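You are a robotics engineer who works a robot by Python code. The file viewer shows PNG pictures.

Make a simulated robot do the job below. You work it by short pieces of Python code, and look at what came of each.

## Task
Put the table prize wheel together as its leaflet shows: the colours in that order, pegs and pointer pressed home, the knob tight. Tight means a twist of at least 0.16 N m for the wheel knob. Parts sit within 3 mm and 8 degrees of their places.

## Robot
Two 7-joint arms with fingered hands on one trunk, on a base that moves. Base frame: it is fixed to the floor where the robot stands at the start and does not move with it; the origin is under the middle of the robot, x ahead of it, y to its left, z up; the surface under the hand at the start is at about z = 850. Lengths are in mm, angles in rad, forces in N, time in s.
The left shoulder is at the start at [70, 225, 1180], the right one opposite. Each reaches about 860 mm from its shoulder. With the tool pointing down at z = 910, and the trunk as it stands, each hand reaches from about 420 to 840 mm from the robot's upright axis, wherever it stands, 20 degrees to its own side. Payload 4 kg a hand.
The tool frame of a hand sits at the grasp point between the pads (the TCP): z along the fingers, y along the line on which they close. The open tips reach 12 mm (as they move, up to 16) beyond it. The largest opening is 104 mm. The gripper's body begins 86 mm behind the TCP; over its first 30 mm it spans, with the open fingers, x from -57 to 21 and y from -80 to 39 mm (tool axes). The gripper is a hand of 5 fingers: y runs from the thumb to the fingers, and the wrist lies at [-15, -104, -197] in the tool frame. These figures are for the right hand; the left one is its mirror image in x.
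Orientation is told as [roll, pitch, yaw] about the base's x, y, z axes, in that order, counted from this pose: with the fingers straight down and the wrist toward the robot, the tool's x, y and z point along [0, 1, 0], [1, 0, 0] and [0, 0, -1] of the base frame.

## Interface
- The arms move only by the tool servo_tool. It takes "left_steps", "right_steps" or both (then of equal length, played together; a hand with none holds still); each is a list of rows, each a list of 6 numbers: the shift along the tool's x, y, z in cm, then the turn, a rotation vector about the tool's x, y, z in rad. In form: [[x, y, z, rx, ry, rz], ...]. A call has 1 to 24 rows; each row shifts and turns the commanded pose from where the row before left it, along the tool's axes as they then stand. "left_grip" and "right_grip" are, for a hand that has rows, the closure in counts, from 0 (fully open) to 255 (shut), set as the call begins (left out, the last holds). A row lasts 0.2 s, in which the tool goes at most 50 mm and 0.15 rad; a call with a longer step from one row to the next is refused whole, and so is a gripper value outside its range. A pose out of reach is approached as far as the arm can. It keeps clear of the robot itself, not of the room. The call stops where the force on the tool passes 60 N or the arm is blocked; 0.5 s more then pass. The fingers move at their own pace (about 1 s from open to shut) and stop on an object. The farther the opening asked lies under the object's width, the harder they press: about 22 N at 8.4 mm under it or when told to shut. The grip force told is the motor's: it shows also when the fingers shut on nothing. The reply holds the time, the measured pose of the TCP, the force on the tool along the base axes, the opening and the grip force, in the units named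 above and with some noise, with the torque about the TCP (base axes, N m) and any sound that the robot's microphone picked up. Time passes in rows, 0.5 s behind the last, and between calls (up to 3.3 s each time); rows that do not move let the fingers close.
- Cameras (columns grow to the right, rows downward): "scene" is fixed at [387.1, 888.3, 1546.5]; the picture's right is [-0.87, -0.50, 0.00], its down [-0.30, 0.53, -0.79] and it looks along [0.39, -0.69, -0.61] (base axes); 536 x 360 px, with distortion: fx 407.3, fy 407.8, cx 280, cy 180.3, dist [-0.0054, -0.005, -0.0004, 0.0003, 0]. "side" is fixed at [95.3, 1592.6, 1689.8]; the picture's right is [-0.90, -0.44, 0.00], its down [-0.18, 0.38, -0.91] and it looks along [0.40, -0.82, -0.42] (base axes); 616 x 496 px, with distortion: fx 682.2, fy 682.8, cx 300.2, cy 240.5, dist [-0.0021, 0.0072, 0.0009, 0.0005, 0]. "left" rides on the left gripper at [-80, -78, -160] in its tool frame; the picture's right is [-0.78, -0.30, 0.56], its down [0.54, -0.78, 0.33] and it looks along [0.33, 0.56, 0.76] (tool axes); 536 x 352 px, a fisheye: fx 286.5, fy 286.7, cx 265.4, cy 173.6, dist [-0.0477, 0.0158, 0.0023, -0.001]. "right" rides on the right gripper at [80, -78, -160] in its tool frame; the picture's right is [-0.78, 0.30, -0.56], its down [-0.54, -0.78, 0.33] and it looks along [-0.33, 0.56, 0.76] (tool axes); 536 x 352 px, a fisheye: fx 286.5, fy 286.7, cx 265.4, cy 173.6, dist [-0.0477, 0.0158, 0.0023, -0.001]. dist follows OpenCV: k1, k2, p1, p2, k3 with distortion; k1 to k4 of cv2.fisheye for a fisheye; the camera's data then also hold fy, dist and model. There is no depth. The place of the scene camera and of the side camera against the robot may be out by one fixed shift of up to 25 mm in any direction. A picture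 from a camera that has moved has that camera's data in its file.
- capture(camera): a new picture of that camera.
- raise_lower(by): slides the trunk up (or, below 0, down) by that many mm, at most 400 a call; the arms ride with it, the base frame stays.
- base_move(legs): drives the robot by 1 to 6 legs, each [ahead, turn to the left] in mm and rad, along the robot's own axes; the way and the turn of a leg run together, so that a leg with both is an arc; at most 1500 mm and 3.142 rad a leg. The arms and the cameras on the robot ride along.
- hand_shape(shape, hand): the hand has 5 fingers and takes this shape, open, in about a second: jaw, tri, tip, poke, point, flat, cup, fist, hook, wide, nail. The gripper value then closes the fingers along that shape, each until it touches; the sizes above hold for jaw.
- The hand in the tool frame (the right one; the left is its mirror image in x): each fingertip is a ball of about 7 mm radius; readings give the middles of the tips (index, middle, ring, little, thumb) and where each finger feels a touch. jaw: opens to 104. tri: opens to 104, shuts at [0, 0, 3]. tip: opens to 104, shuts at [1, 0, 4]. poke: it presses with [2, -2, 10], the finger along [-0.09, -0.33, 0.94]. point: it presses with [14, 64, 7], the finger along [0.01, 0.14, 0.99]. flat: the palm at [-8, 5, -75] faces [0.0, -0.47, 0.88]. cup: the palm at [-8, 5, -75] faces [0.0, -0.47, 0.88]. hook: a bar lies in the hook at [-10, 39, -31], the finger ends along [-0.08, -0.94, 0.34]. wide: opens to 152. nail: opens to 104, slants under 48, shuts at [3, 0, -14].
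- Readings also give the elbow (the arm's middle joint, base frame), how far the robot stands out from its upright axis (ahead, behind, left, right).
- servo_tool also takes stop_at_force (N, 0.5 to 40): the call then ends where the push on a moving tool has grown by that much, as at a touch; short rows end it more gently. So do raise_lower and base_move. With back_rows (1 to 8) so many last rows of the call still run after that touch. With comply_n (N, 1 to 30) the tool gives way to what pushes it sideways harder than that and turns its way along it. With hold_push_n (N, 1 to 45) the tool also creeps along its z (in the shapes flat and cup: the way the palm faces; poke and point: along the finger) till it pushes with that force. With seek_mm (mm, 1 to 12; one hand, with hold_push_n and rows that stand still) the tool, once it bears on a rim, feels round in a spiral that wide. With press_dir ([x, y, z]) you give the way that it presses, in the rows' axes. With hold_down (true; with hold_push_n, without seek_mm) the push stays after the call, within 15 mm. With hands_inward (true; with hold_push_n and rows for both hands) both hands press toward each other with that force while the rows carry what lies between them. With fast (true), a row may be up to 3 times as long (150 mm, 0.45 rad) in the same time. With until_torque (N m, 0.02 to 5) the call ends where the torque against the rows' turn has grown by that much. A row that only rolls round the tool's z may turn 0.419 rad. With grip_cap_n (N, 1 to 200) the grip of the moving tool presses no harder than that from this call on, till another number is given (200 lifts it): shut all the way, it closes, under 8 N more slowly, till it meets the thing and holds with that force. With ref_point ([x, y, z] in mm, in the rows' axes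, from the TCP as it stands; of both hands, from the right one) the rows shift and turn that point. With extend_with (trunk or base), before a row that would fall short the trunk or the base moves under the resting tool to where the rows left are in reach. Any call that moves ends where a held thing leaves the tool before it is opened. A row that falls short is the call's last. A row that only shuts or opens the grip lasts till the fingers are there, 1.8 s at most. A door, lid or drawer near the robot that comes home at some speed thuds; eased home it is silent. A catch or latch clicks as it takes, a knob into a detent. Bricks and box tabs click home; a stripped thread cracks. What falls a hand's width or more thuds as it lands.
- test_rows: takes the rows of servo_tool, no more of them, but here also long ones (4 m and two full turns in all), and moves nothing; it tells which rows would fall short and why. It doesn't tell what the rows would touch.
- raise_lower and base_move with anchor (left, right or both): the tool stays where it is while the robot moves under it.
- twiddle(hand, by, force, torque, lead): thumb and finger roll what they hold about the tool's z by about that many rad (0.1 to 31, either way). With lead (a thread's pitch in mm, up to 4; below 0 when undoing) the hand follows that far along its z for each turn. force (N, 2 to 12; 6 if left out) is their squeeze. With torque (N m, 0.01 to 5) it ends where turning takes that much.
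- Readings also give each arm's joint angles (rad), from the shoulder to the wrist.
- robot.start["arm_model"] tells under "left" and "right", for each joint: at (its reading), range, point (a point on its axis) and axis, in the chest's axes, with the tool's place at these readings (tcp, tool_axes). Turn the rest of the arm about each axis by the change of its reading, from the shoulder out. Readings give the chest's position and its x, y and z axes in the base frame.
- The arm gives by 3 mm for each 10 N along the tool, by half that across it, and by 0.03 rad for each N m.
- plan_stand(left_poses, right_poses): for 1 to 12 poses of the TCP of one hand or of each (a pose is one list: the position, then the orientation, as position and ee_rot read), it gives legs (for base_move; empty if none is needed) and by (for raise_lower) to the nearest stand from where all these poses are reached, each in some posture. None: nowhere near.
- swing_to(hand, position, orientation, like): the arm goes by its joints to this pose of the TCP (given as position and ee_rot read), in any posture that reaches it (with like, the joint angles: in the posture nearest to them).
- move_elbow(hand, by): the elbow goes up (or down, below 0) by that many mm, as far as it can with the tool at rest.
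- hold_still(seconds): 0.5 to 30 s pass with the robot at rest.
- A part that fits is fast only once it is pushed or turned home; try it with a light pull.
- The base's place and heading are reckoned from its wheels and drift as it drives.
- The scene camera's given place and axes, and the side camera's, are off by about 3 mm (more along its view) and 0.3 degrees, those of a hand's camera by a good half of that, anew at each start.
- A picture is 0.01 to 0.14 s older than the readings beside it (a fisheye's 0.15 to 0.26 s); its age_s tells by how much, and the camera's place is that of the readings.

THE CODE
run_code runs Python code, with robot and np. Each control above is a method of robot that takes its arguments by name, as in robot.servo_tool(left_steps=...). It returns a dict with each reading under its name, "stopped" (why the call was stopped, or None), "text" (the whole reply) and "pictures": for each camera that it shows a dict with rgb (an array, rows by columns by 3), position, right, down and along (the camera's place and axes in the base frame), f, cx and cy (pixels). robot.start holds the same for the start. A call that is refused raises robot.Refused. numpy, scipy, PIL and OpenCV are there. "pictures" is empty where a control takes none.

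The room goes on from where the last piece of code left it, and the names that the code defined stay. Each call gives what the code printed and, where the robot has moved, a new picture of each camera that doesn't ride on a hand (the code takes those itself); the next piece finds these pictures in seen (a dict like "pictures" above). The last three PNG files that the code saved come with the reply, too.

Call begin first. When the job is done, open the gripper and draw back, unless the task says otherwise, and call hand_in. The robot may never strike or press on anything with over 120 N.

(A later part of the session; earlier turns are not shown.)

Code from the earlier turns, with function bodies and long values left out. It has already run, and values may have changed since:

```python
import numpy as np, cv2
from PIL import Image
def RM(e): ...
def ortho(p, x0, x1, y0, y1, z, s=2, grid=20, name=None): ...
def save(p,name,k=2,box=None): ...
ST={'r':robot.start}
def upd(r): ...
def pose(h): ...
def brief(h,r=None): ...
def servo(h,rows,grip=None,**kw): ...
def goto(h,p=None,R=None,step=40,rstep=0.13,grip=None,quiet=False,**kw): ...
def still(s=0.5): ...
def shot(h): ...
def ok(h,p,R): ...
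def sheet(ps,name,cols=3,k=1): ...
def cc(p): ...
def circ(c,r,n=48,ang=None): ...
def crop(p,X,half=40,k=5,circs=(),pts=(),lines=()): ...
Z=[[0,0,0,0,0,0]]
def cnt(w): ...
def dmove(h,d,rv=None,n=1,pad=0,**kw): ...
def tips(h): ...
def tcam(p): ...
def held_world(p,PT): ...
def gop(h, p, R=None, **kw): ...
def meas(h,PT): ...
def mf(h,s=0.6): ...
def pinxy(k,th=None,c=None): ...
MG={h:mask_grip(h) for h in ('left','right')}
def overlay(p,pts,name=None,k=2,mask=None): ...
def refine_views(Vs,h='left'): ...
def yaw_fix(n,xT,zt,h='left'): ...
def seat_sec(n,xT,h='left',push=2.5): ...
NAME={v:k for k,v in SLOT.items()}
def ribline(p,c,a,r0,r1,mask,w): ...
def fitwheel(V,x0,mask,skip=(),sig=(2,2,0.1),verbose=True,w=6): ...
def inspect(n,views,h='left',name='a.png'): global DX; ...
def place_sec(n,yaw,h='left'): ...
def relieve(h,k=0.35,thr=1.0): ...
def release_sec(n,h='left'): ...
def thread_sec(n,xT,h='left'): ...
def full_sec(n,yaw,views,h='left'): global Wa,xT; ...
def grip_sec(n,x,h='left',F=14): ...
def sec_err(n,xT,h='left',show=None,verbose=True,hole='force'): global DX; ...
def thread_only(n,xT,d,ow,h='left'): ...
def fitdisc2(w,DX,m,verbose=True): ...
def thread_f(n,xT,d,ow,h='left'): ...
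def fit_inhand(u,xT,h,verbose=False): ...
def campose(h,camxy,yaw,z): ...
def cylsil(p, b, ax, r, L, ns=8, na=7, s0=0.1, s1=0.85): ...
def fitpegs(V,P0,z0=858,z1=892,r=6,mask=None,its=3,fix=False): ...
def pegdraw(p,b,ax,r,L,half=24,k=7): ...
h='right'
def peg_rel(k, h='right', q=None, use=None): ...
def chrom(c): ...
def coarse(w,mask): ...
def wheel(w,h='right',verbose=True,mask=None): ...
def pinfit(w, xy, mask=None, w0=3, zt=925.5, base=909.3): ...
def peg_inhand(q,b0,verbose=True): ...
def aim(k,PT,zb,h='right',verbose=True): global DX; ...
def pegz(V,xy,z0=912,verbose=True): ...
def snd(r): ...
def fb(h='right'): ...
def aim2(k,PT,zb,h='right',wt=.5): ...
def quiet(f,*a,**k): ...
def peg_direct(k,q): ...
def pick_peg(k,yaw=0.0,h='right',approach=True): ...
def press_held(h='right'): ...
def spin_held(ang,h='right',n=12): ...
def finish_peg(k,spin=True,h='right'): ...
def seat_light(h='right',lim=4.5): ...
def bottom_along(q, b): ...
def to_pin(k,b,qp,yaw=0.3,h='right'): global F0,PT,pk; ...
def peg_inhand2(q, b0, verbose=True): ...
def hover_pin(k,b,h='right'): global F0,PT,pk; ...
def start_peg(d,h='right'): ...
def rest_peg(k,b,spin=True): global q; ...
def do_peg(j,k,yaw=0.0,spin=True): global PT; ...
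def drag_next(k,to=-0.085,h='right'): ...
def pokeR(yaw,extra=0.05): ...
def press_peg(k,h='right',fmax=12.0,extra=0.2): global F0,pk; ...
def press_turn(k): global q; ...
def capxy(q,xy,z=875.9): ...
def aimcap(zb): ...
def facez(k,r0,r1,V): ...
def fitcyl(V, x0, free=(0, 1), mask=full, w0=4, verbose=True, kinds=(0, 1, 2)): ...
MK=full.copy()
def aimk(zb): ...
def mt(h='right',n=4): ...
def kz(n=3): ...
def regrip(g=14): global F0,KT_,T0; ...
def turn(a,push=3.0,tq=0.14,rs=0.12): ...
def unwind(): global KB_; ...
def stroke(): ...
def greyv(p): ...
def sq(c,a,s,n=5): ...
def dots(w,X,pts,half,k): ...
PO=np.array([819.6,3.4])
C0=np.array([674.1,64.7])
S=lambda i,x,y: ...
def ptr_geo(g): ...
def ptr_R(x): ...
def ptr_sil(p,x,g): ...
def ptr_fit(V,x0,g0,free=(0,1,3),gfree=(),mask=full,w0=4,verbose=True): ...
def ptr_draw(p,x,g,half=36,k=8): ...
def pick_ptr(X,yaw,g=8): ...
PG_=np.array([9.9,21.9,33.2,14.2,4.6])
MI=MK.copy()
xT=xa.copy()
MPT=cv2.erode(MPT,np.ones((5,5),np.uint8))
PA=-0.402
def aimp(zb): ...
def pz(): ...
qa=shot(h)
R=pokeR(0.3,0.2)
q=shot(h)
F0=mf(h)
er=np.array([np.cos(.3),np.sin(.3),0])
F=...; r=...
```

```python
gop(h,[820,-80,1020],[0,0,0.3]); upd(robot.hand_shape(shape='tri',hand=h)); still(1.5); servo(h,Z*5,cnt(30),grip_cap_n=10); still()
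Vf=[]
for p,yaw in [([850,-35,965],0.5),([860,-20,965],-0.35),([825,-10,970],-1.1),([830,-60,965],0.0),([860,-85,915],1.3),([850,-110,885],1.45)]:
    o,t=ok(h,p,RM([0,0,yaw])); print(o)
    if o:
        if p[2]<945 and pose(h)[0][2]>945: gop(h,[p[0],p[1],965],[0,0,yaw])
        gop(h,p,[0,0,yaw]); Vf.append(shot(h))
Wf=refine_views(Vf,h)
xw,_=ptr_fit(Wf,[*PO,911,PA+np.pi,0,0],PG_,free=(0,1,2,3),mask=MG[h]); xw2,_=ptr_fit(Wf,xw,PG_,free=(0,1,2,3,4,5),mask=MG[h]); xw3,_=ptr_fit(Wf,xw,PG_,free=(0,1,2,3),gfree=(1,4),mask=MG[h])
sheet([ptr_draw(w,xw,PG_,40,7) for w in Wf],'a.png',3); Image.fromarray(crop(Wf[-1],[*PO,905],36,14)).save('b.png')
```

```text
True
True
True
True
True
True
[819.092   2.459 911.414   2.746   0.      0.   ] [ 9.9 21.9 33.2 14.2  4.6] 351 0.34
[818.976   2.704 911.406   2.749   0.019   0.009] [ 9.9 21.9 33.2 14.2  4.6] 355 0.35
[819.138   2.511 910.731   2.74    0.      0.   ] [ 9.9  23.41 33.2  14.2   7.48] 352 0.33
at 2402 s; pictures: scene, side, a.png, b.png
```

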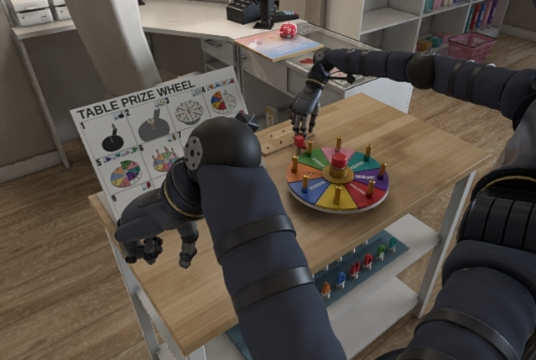

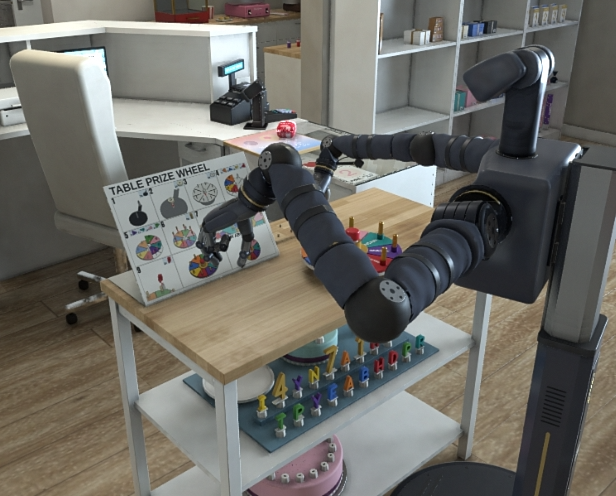

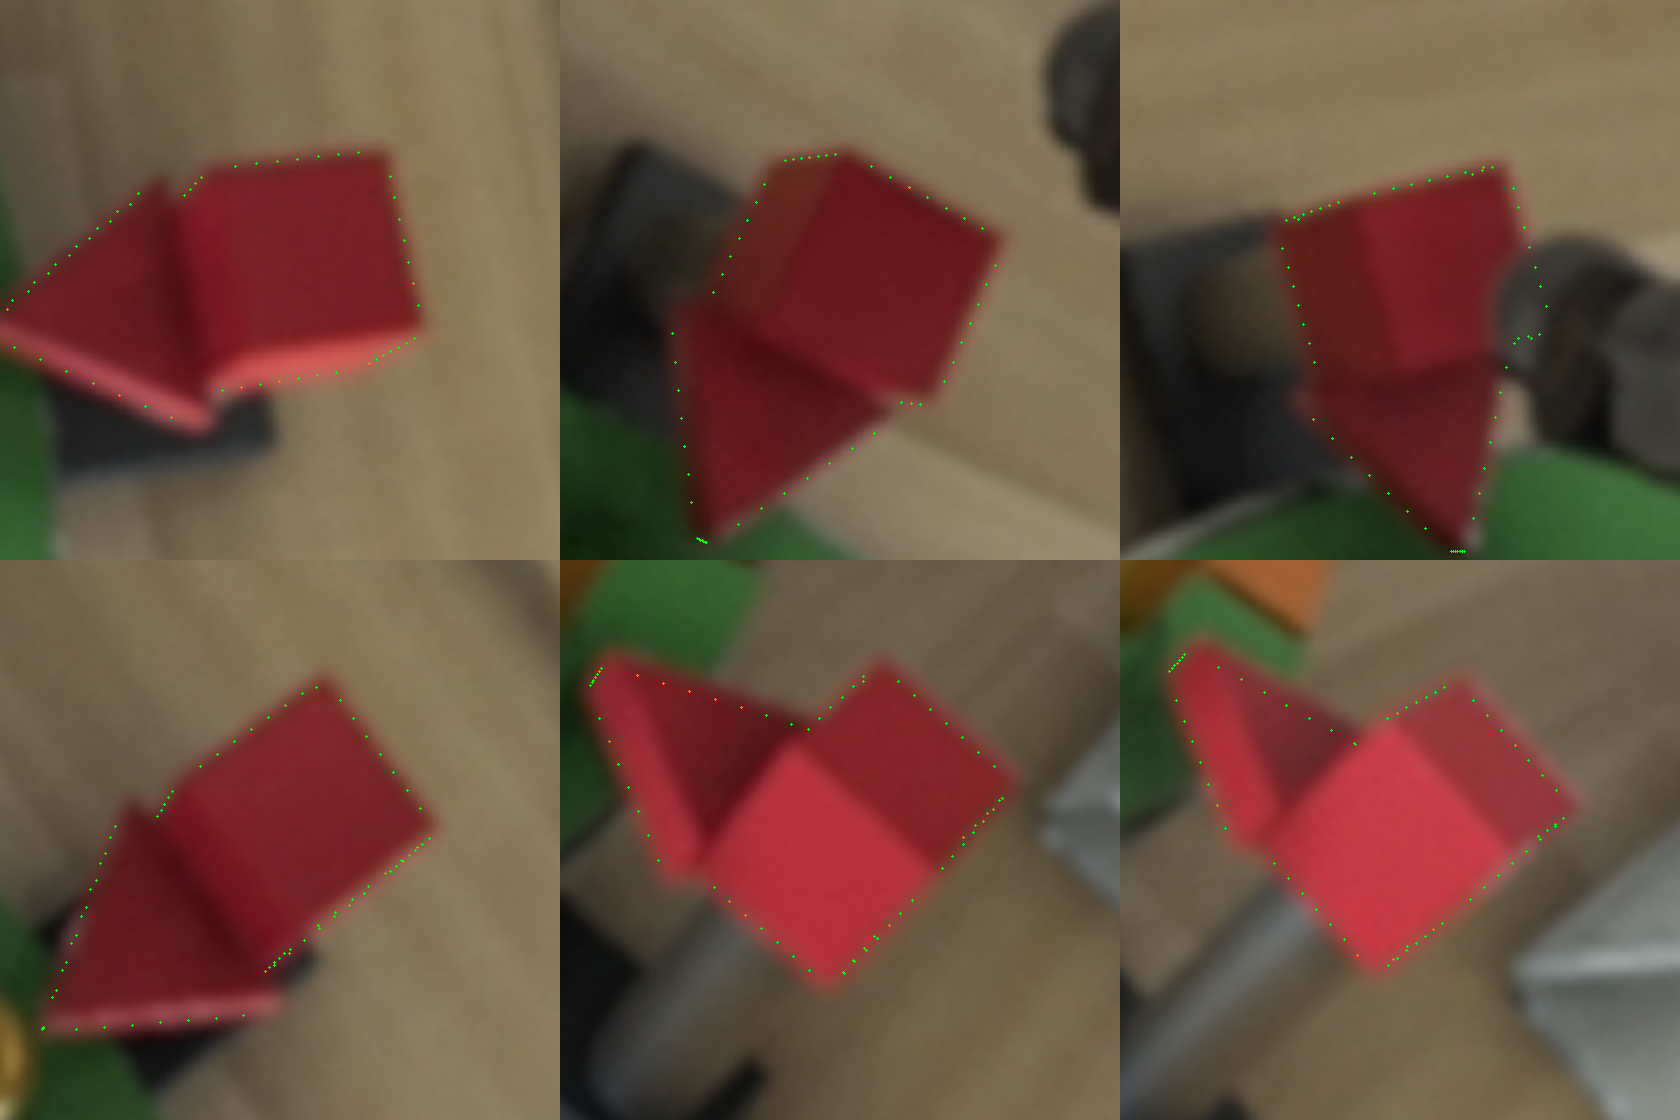

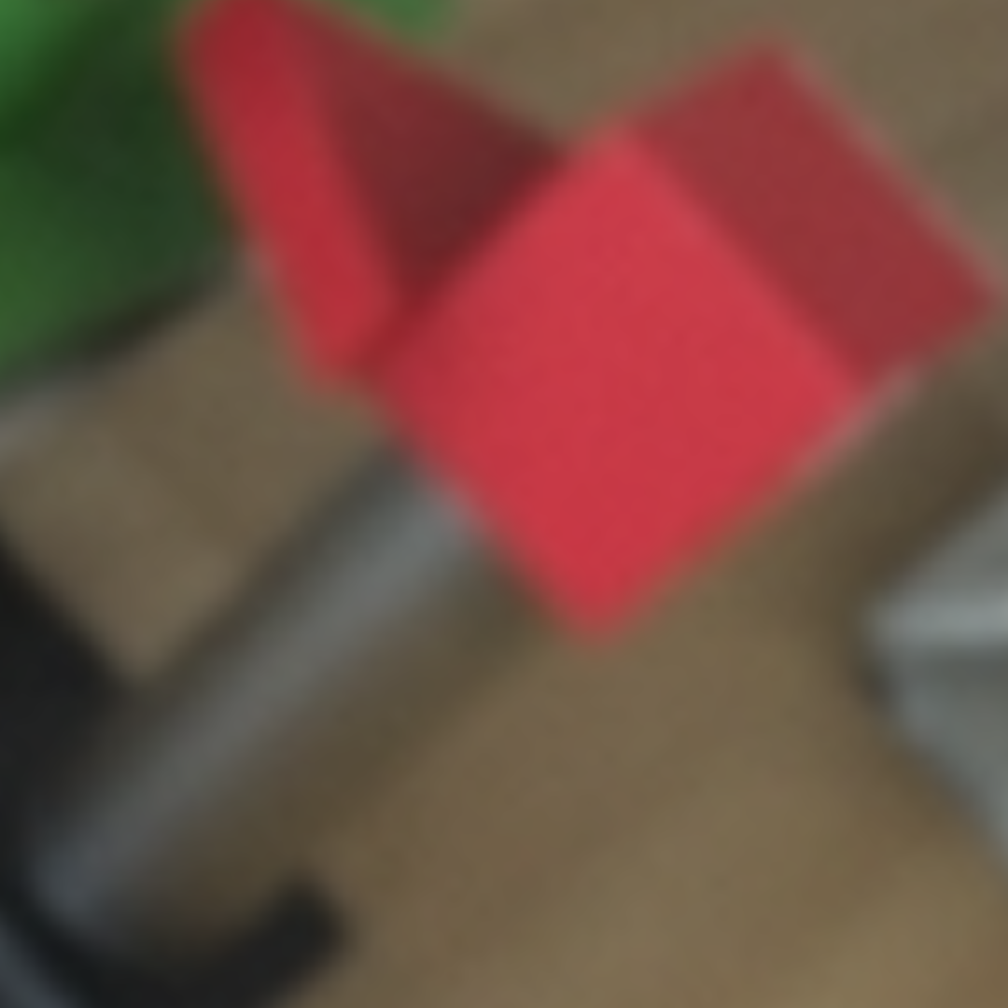

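```python
dmove(h,[0,0,85],n=4); PW=xw.copy(); PW[2]=910.5; PG2=np.array([9.9,23.4,33.2,14.2,6.3]); YP=PA+np.pi/2
gop(h,[*PW[:2],965],[0,0,YP],grip=cnt(38))
for z in (931,930,930):
    q=shot(h); x,_=ptr_fit([cc(q)],PW,PG2,mask=MK,verbose=False); t=held_world(q,[-.6,0,0]); d=np.r_[x[:2]-t[:2],z-t[2]]; print(d.round(1))
    if np.linalg.norm(d[:2])<.55 and abs(d[2])<1.2: break
    r=dmove(h,d,n=3,pad=1,**(dict(stop_at_force=3) if d[2]<-10 else {})); assert not r['stopped']; still()
F0=mf(h); servo(h,Z*3,cnt(28),grip_cap_n=4); servo(h,Z*8,255,grip_cap_n=4); servo(h,Z*3,255,grip_cap_n=8); F=mf(h)-F0; print(F.round(1)); tips(h)
if np.hypot(*F[:2])>.8: dmove(h,[F[0]*.4,F[1]*.4,0],pad=1)
def ptr_rel():
    q=shot(h); dx=wheel(cc(q),mask=MPT,verbose=False); x,_=ptr_fit([cc(q)],PW,PG2,free=(0,1),mask=MI,verbose=False); return held_world(q,[0,0,0])[2].round(1),(x[:2]-dx[:2]).round(1)
for i in range(5):
    F=mf(h,1.0)-F0; print(F.round(1),ptr_rel(),snd(ST['r']))
    if F[2]<-2 or i==4: break
    r=dmove(h,[0,0,.8],n=2,pad=1); print(snd(r))
```

```text
[ -1.6   0.6 -34. ]
[ 1.3  0.6 -2.2]
[ 0.3  0.6 -0.5]
[0.1 0.9 1.8]
tips [[8.1, 12.7, 4.7], [-9.0, 15.5, 4.0]] [0.0, -16.3, 2.4] touch [[9.0, 12.6, 8.2], [-9.0, 9.9, 4.1], None, None, [0.2, -9.5, 2.6]]
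[0.7 0.8 2.2] (np.float64(929.2), array([144.1, -62.1])) []
[]
[ 1.7 -1.3  1. ] (np.float64(929.3), array([144.2, -62.1])) []
[]
[ 1.9 -0.1 -0.8] (np.float64(929.5), array([144.1, -62. ])) []
[]
[ 1.   0.9 -3.1] (np.float64(929.1), array([143.8, -61.9])) []
at 2422 s; pictures: scene, side
```

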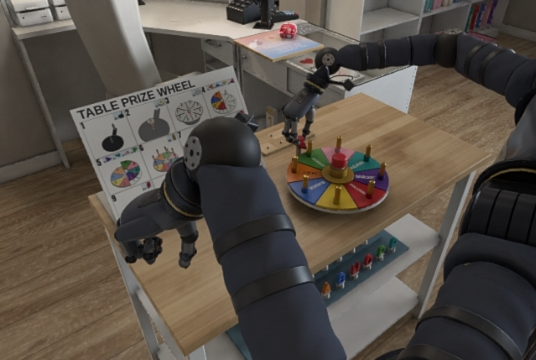

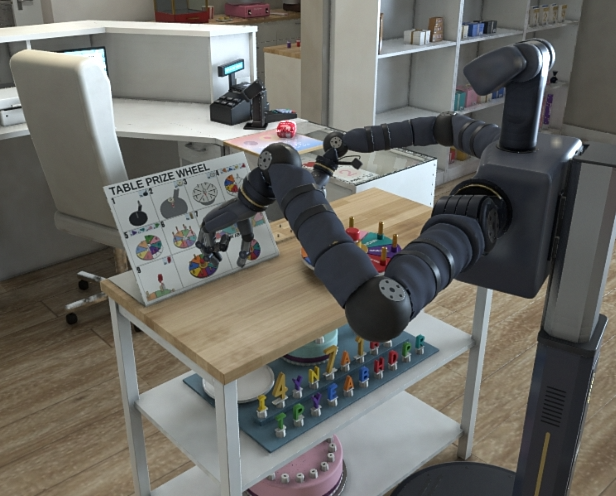

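```python
dmove(h,[0,0,-2.5],n=2,pad=1); print((mf(h)-F0).round(1)); servo(h,Z*3,cnt(38),grip_cap_n=6); dmove(h,[0,0,55],n=4,pad=1); still()
gop(h,[830,-60,1020],[0,0,0.3]); servo(h,Z*2,cnt(40),grip_cap_n=22); upd(robot.hand_shape(shape='poke',hand=h)); still(1.5)
R=pokeR(0.3,0.2); gop(h,[*PO,985],R); PO2=np.array([819.3,2.8])
for zb in (960,946,946):
    q=shot(h); t=held_world(q,fb()); d=np.r_[PO2-t[:2],zb-t[2]]; dmove(h,d,n=2,pad=1); still()
F0=mf(h); r=dmove(h,[0,0,-12],n=10,stop_at_force=2.5); assert r['stopped']
for i in range(14):
    F=mf(h)-F0; z=np.mean([meas(h,fb())[2] for j in range(2)]); fy=ST['r']['right_fingertips'][0][1]; print(z.round(1),F.round(1),fy,snd(r)[-1:] if i else '')
    if F[2]>22 or (i>1 and F[2]<1) or np.hypot(*F[:2])>5: break
    s=er*(-.8 if fy<1.5 else (.4 if F@er<-1.5 else 0)); r=dmove(h,[s[0],s[1],-1.8],n=2,pad=1)
dmove(h,[0,0,65],n=4,pad=1); still()
```

```text
[ 1.9 -1.   1.5]
942.3 [0.8 0.3 1.7] 0.7 
941.6 [-0.  -0.1  4. ] 0.7 []
941.3 [2.6 0.4 5.8] -3.0 []
941.4 [ 3.1  0.9 10.9] -2.9 []
941.3 [ 2.9  2.  11.9] -2.9 []
941.3 [ 2.9  1.8 13.4] -2.9 []
941.5 [ 2.5  0.8 16.3] -2.3 []
942.3 [ 2.7  1.2 18.5] -1.0 []
941.3 [ 1.6  1.  21.3] -0.4 []
941.1 [ 1.2  1.2 23.3] -0.4 []
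at 2456 s; pictures: scene, side
```

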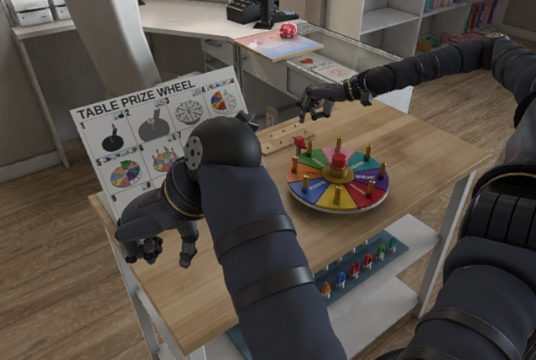

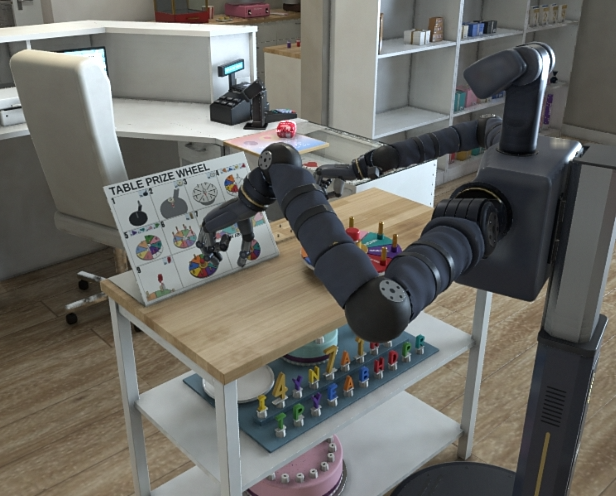

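```python
gop(h,[800,-60,1030],[0,0,0.3]); upd(robot.hand_shape(shape='tri',hand=h)); still(1.5); servo(h,Z*5,cnt(30),grip_cap_n=10); still()
Vz=[]
for p,yaw in [([830,110,1010],0.55),([770,-40,1010],0.3),([790,-30,990],0.9),([700,-110,985],1.5),([660,-90,985],0.7),([640,-60,995],0.1)]:
    o,t=ok(h,p,RM([0,0,yaw])); print(o)
    if o: gop(h,p,[0,0,yaw]); Vz.append(shot(h))
Wz=refine_views(Vz[1:],h); dx=fitwheel(Wz,wheel(Wz[1],verbose=False),MG[h],verbose=False); print(dx)
for k in range(8): print(NAME[k],end=' '); pegz(Wz,pinxy(k,dx[2],dx[:2]),911)
fitcyl(Wz,[*dx[:2],930,20,18.3,0,0],free=(0,1,2),mask=MG[h])
for k in range(8):
    Wa=Wz; print(NAME[k],facez(k,55,80,Wz),end='; ')
save(Vz[0],'a.png',2.5)
sheet([ortho(Wz[0],dx[0]-170,dx[0]+180,dx[1]-175,dx[1]+175,896.5,2.3,0),ortho(Wz[1],dx[0]-170,dx[0]+180,dx[1]-175,dx[1]+175,896.5,2.3,0)],'b.png',2)
sheet(Vz[2:],'c.png',2,1.6)
```

```text
True
True
True
True
True
True
[675.13751113  65.18239114  -0.40029379]
green peg [777.66  20.91 911.31] off [-0.62 -0.63] n 85 0.22
orange peg [778.07 106.52 911.2 ] off [-0.87 -0.73] n 92 0.2
blue peg [718.13 167.5  911.44] off [-0.66 -0.83] n 98 0.17
yellow peg [632.52 168.64 911.11] off [-0.54 -0.34] n 85 0.13
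red peg [571.55 108.87 910.86] off [-0.44  0.04] n 56 0.57
purple peg [570.77  22.63 911.62] off [-0.57 -0.48] n 72 0.33
teal peg [630.67 -38.67 911.97] off [-0.82 -0.71] n 87 0.31
pink peg [716.62 -39.03 910.79] off [-0.59 -0.41] n 78 0.34
[673.69  63.29 933.41  20.    18.3    0.     0.  ] 250 0.5
green (np.float64(896.75), np.float64(0.97), 4); orange (np.float64(896.75), np.float64(0.9), 5); blue (np.float64(896.0), np.float64(0.47), 5); yellow (np.float64(896.75), np.float64(0.93), 4); red (np.float64(897.25), np.float64(0.96), 3); purple (np.float64(896.75), np.float64(0.98), 4); teal (np.float64(896.75), np.float64(0.97), 5); pink (np.float64(896.75), np.float64(0.97), 5);
at 2477 s; pictures: scene, side, a.png, b.png, c.png
```

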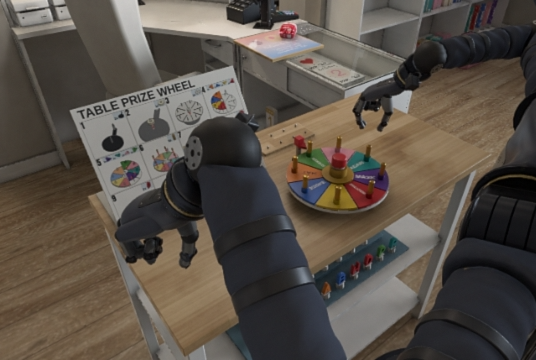

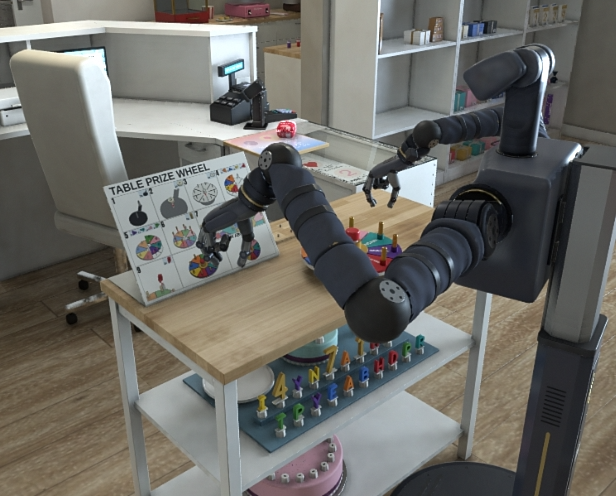

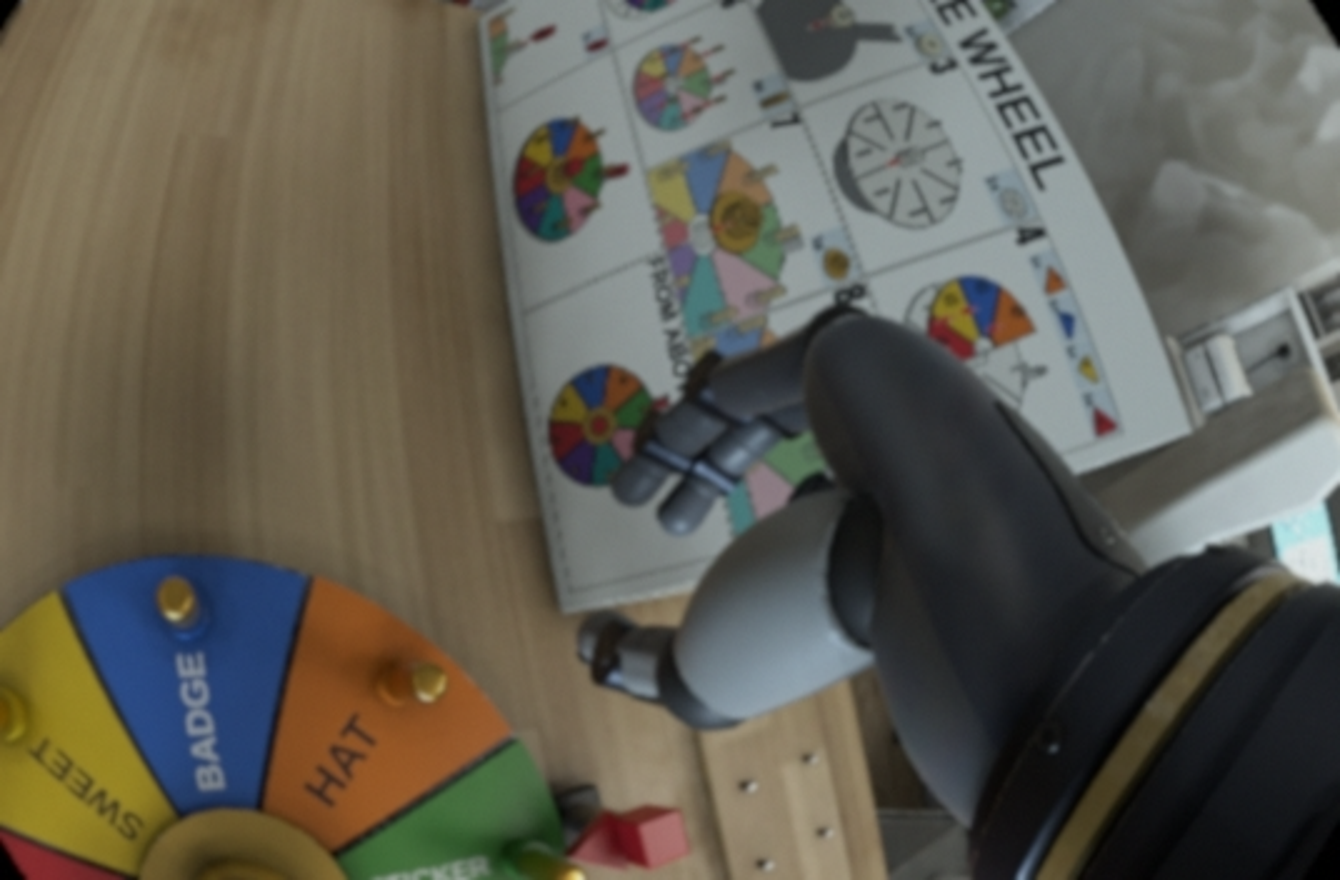

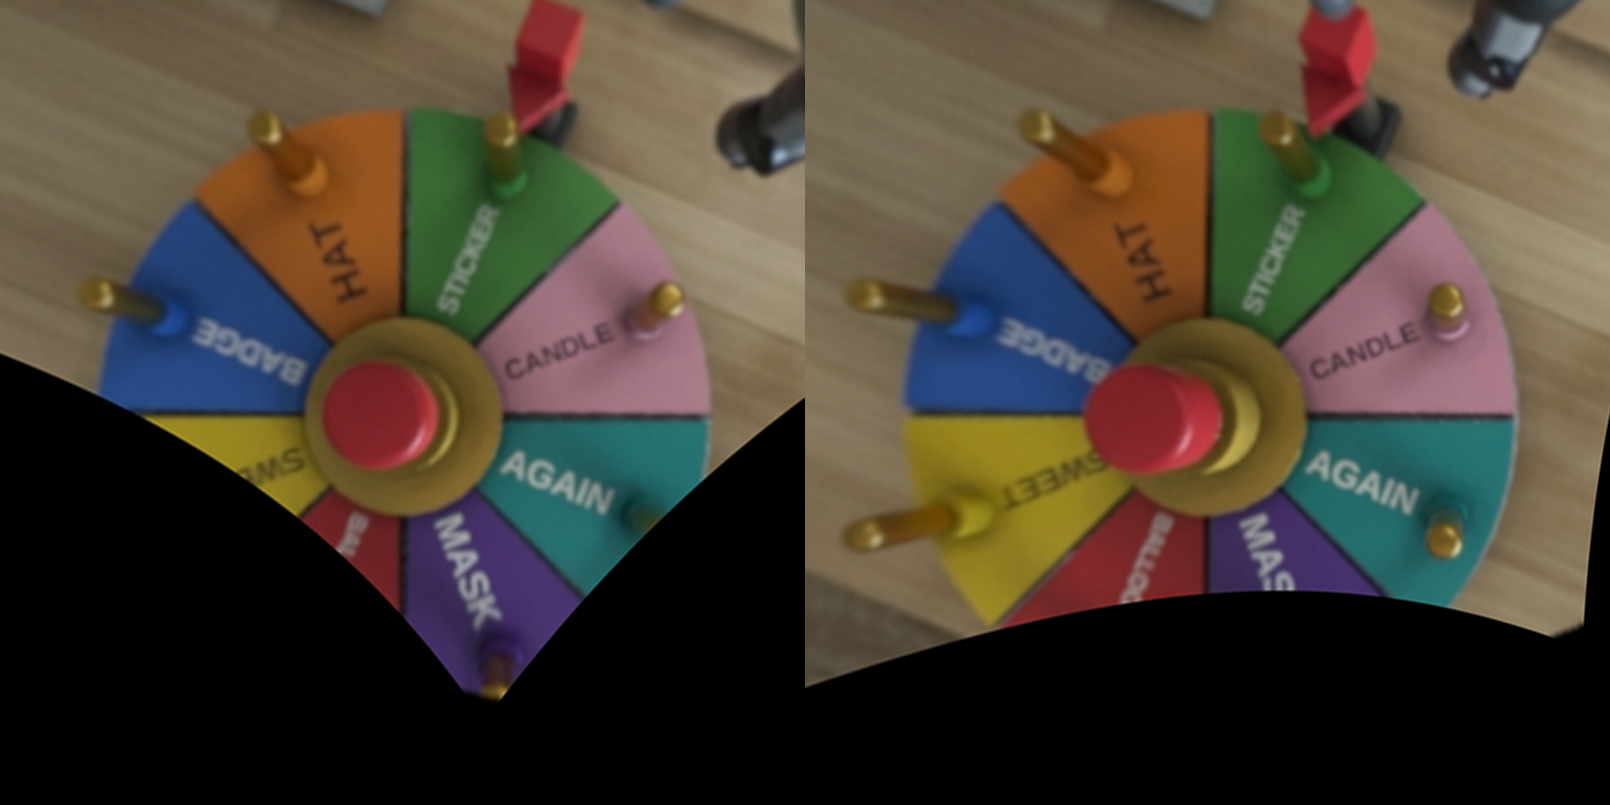

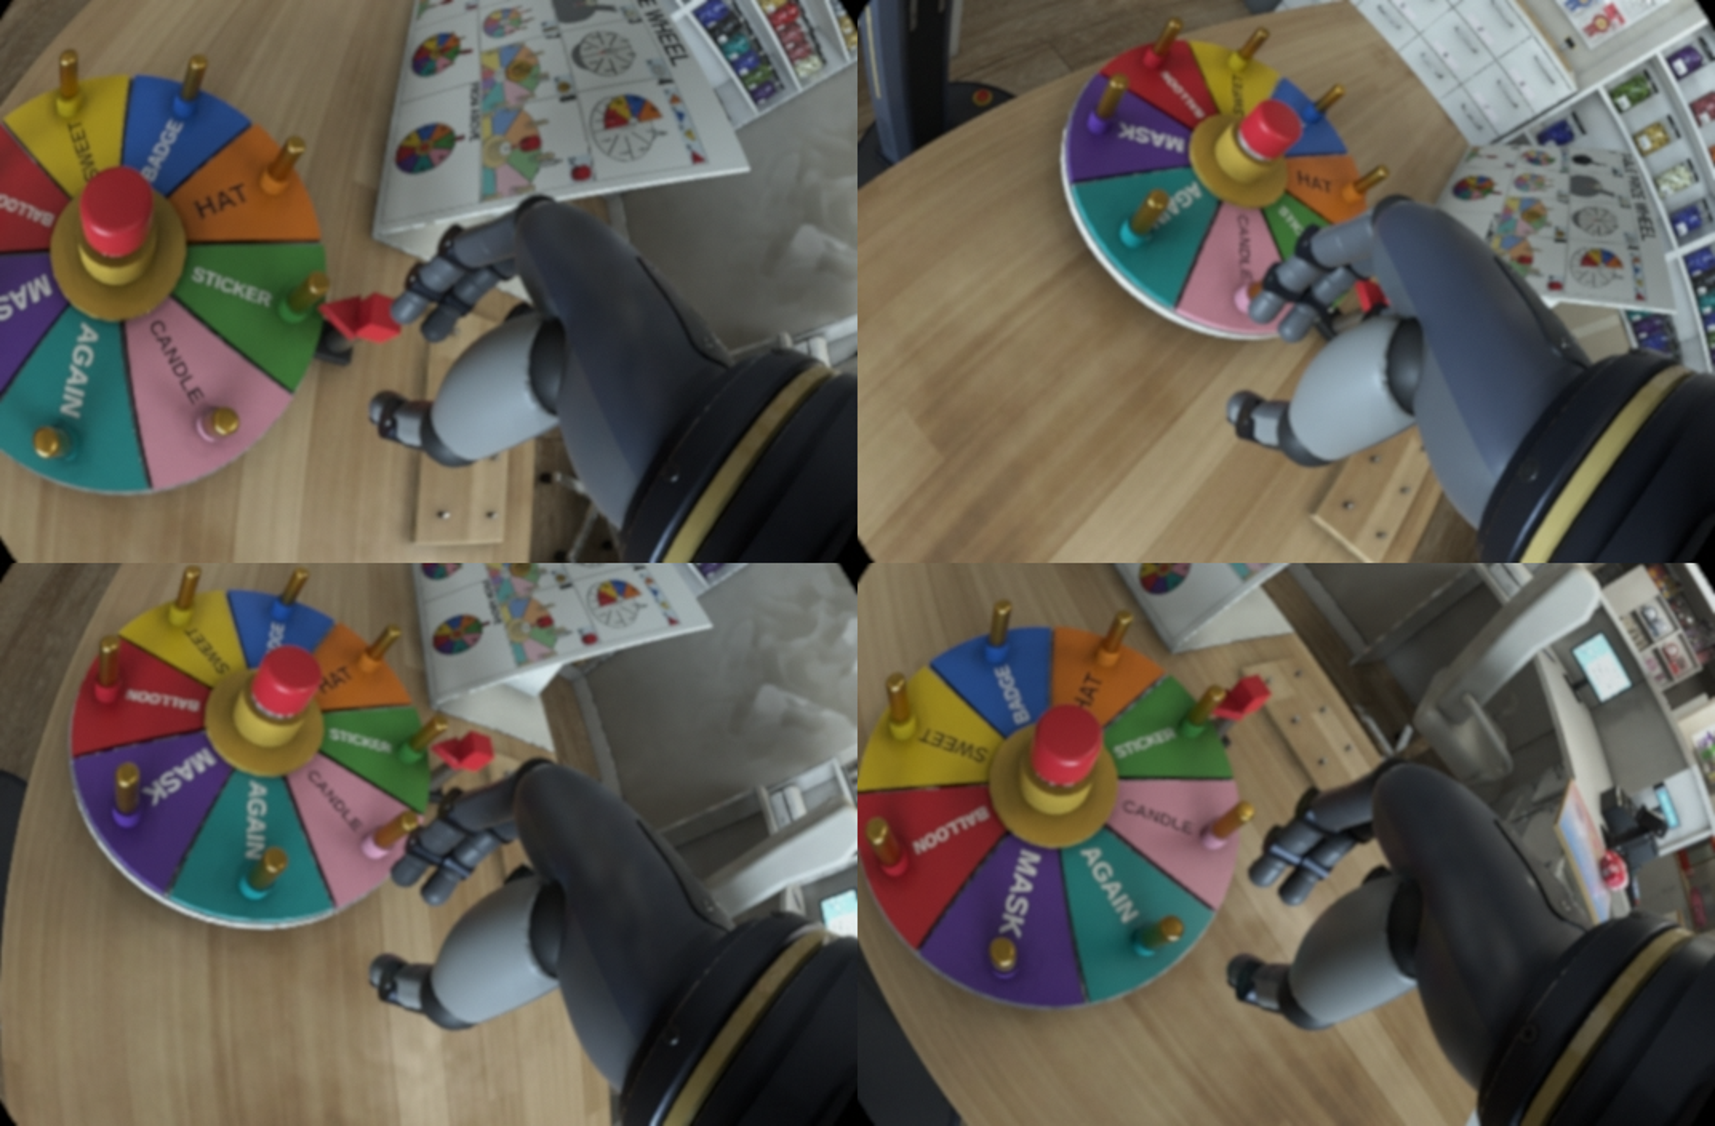

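```python
gop(h,[680,-150,985],[0,0,1.3],grip=cnt(20)); Vg=[]
for p,e in [([690,-140,900],[0,0,1.62]),([640,-135,900],[0,0,1.35])]:
    o,t=ok(h,p,RM(e)); print(o)
    if o: gop(h,[p[0],p[1],pose(h)[0][2]],e); r=goto(h,p,e,step=20,stop_at_force=3,quiet=True); still(); Vg.append(shot(h)); tips(h)
dmove(h,[0,-20,0]); dmove(h,[0,0,100],n=4,pad=1); still()
Wg=[cc(q) for q in Vg]
sheet([crop(w,[*C0,930],26,16) for w in Wg+[Wz[2]]],'a.png',3)
sheet([dots(w,[*C0,930],np.r_[circ([*C0,925.7],23,40)[0],circ([*C0,929],16,40)[0],circ([*C0,931],18.2,40)[0]],26,16) for w in Wg+[Wz[2]]],'b.png',3)
```

```text
True
tips [[8.6, 17.1, 3.8], [-8.5, 17.2, 3.6]] [-0.4, -17.5, 2.1] touch None
True
tips [[8.6, 17.1, 3.8], [-8.5, 17.2, 3.6]] [-0.4, -17.5, 2.1] touch None
at 2493 s; pictures: scene, side
```

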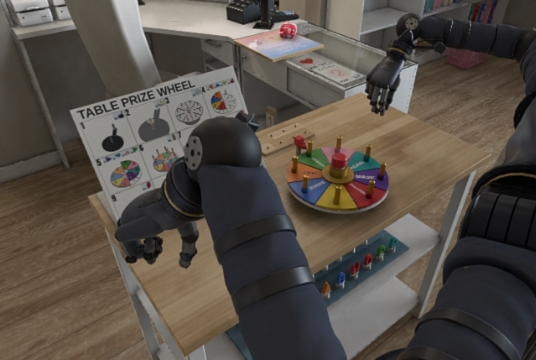

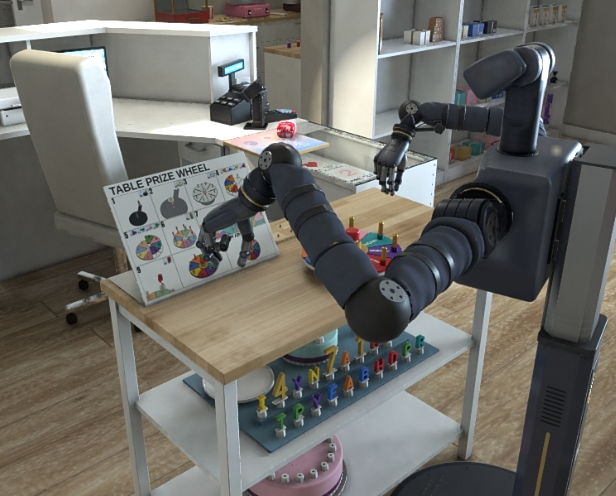

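```python
sheet([crop(w,[*C0,930],26,12) for w in Wg+[Wz[2]]]+[dots(w,[*C0,930],np.r_[circ([*C0,925.7],23,40)[0],circ([*C0,929],16,40)[0],circ([*C0,931],18.2,40)[0]],26,12) for w in Wg+[Wz[2]]],'a.png',3)
```

```text
at 2493 s; pictures: a.png
```

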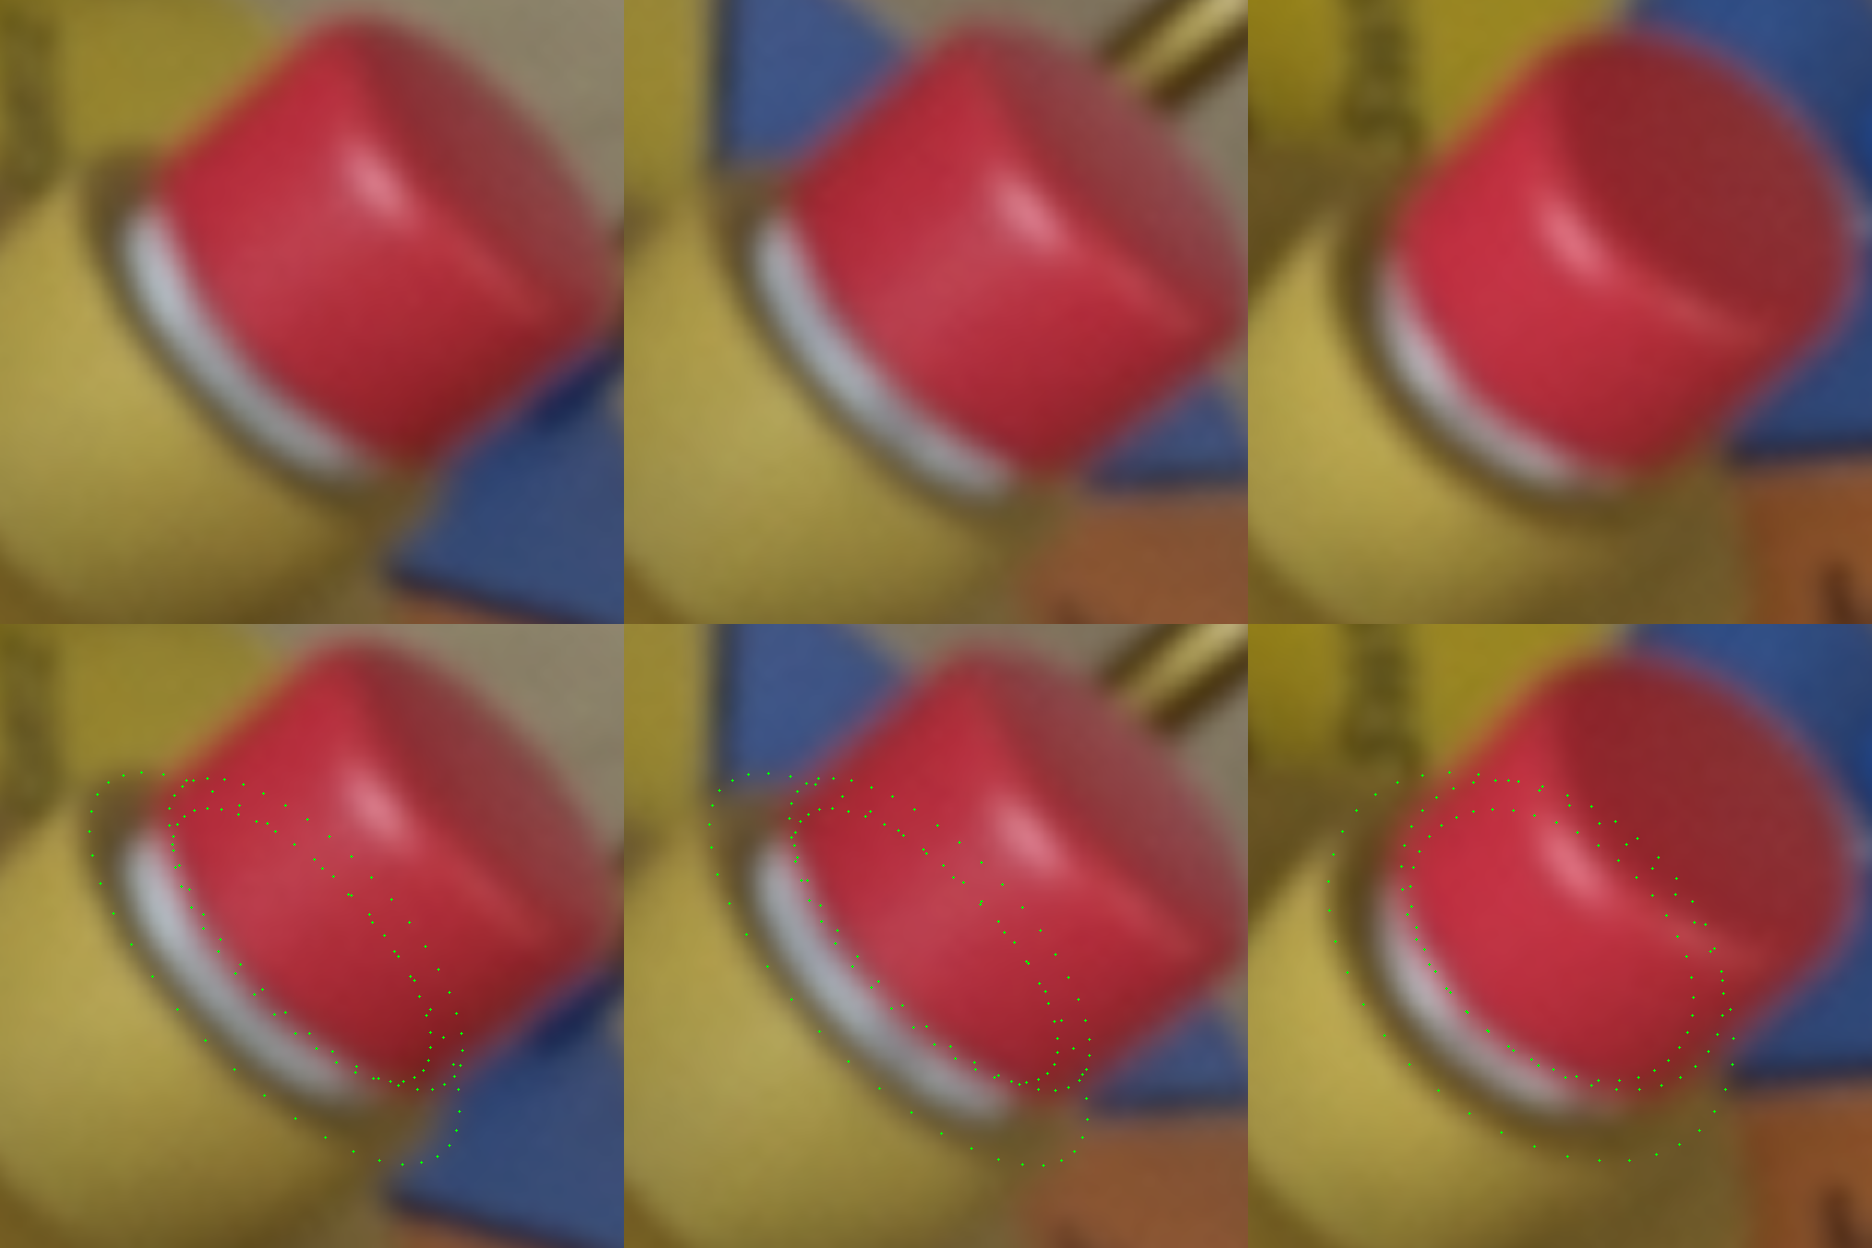

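```python
h='right'
r=gop(h,[620,-300,1080],[0,0,0.3],grip=0)
try:
    print(brief(r))
except Exception as e:
    print('brief err',e)
r=servo('left',Z*6,0)
r=robot.hold_still(seconds=1.0)
print(r['text'])
```

```text
brief err unsupported operand type(s) for +: 'dict' and 'str'
clock: 2498.6
left_position: [702.4, 631.8, 1120.2]
left_ee_rot: [-0.005, 0.001, 0.206]
left_wrist_force: [-1.0, 0.5, -0.2]
left_mean force: [0.13, -0.15, -0.21]
left_wrist_torque: [0.0, 0.0, 0.03]
left_grip_width: 97.6
left_grip_force: 0.1
left_shape: tri
left_fingertips: [[-9.2, 57.9, 3.3], [8.6, 59.2, 3.7], [25.6, -6.7, -54.8], [35.5, -7.9, -62.2], [0.3, -58.9, 2.3]]
left_joint angles: [2.941, 1.613, -2.429, 2.075, 1.328, -1.573, 0.744]
left_elbow: [363.9, 774.8, 1172.0]
right_position: [620.0, -299.2, 1078.4]
right_ee_rot: [0.003, -0.003, 0.302]
right_wrist_force: [0.7, -0.3, 0.4]
right_mean force: [-0.08, 0.23, 0.09]
right_wrist_torque: [-0.04, -0.02, 0.04]
right_grip_width: 97.7
right_grip_force: 0.1
right_shape: tri
right_fingertips: [[8.6, 57.8, 3.5], [-8.7, 58.2, 4.3], [-24.0, -7.1, -54.7], [-37.0, -8.0, -61.4], [0.2, -59.3, 0.5]]
right_joint angles: [1.614, 1.637, -1.312, 1.738, 1.815, -1.248, -0.305]
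right_elbow: [228.0, -326.2, 1179.9]
trunk travel left (down, up): [-673.0, 267.0]
robot x, y, heading: [217.8, 235.4, -0.107]
stands out: [530.0, 270.0, 621.0, 612.0]
chest position: [221.0, 233.9, 1177.9]
chest axes: [[0.9941, -0.1089, -0.0001], [0.1089, 0.9941, 0.0], [0.0001, 0.0, 1.0]]
at 2499 s; pictures: scene, side
```

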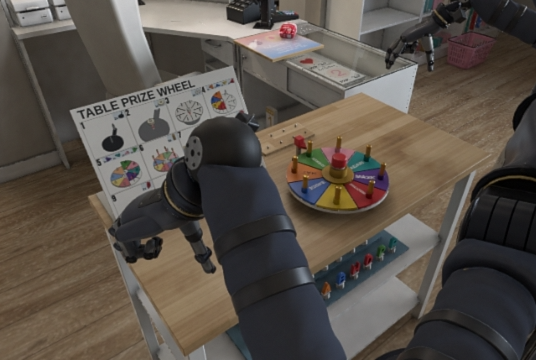

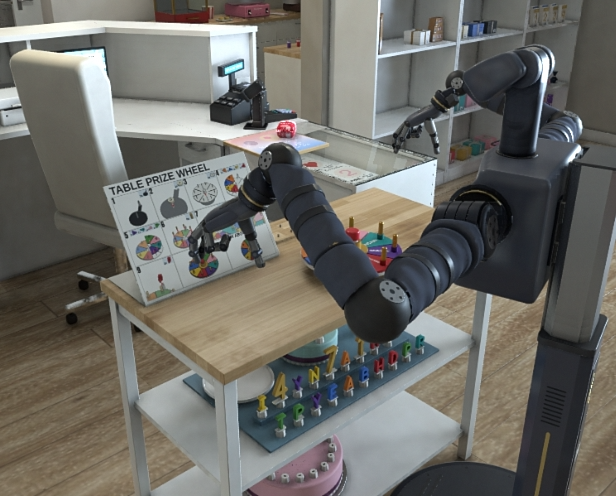

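```python
from PIL import Image
p=robot.capture(camera='scene')['pictures']['scene']['rgb']
im=Image.fromarray(np.asarray(p).astype('uint8')).crop((250,105,410,230)).resize((1120,875),Image.LANCZOS)
im.save('final_scene.png')
q=robot.capture(camera='right')['pictures']['right']['rgb']
Image.fromarray(np.asarray(q).astype('uint8')).resize((1072,704),Image.LANCZOS).save('final_right.png')
q=robot.capture(camera='left')['pictures']['left']['rgb']
Image.fromarray(np.asarray(q).astype('uint8')).resize((1072,704),Image.LANCZOS).save('final_left.png')
```

```text
at 2502 s; pictures: final_scene.png, final_right.png, final_left.png
```

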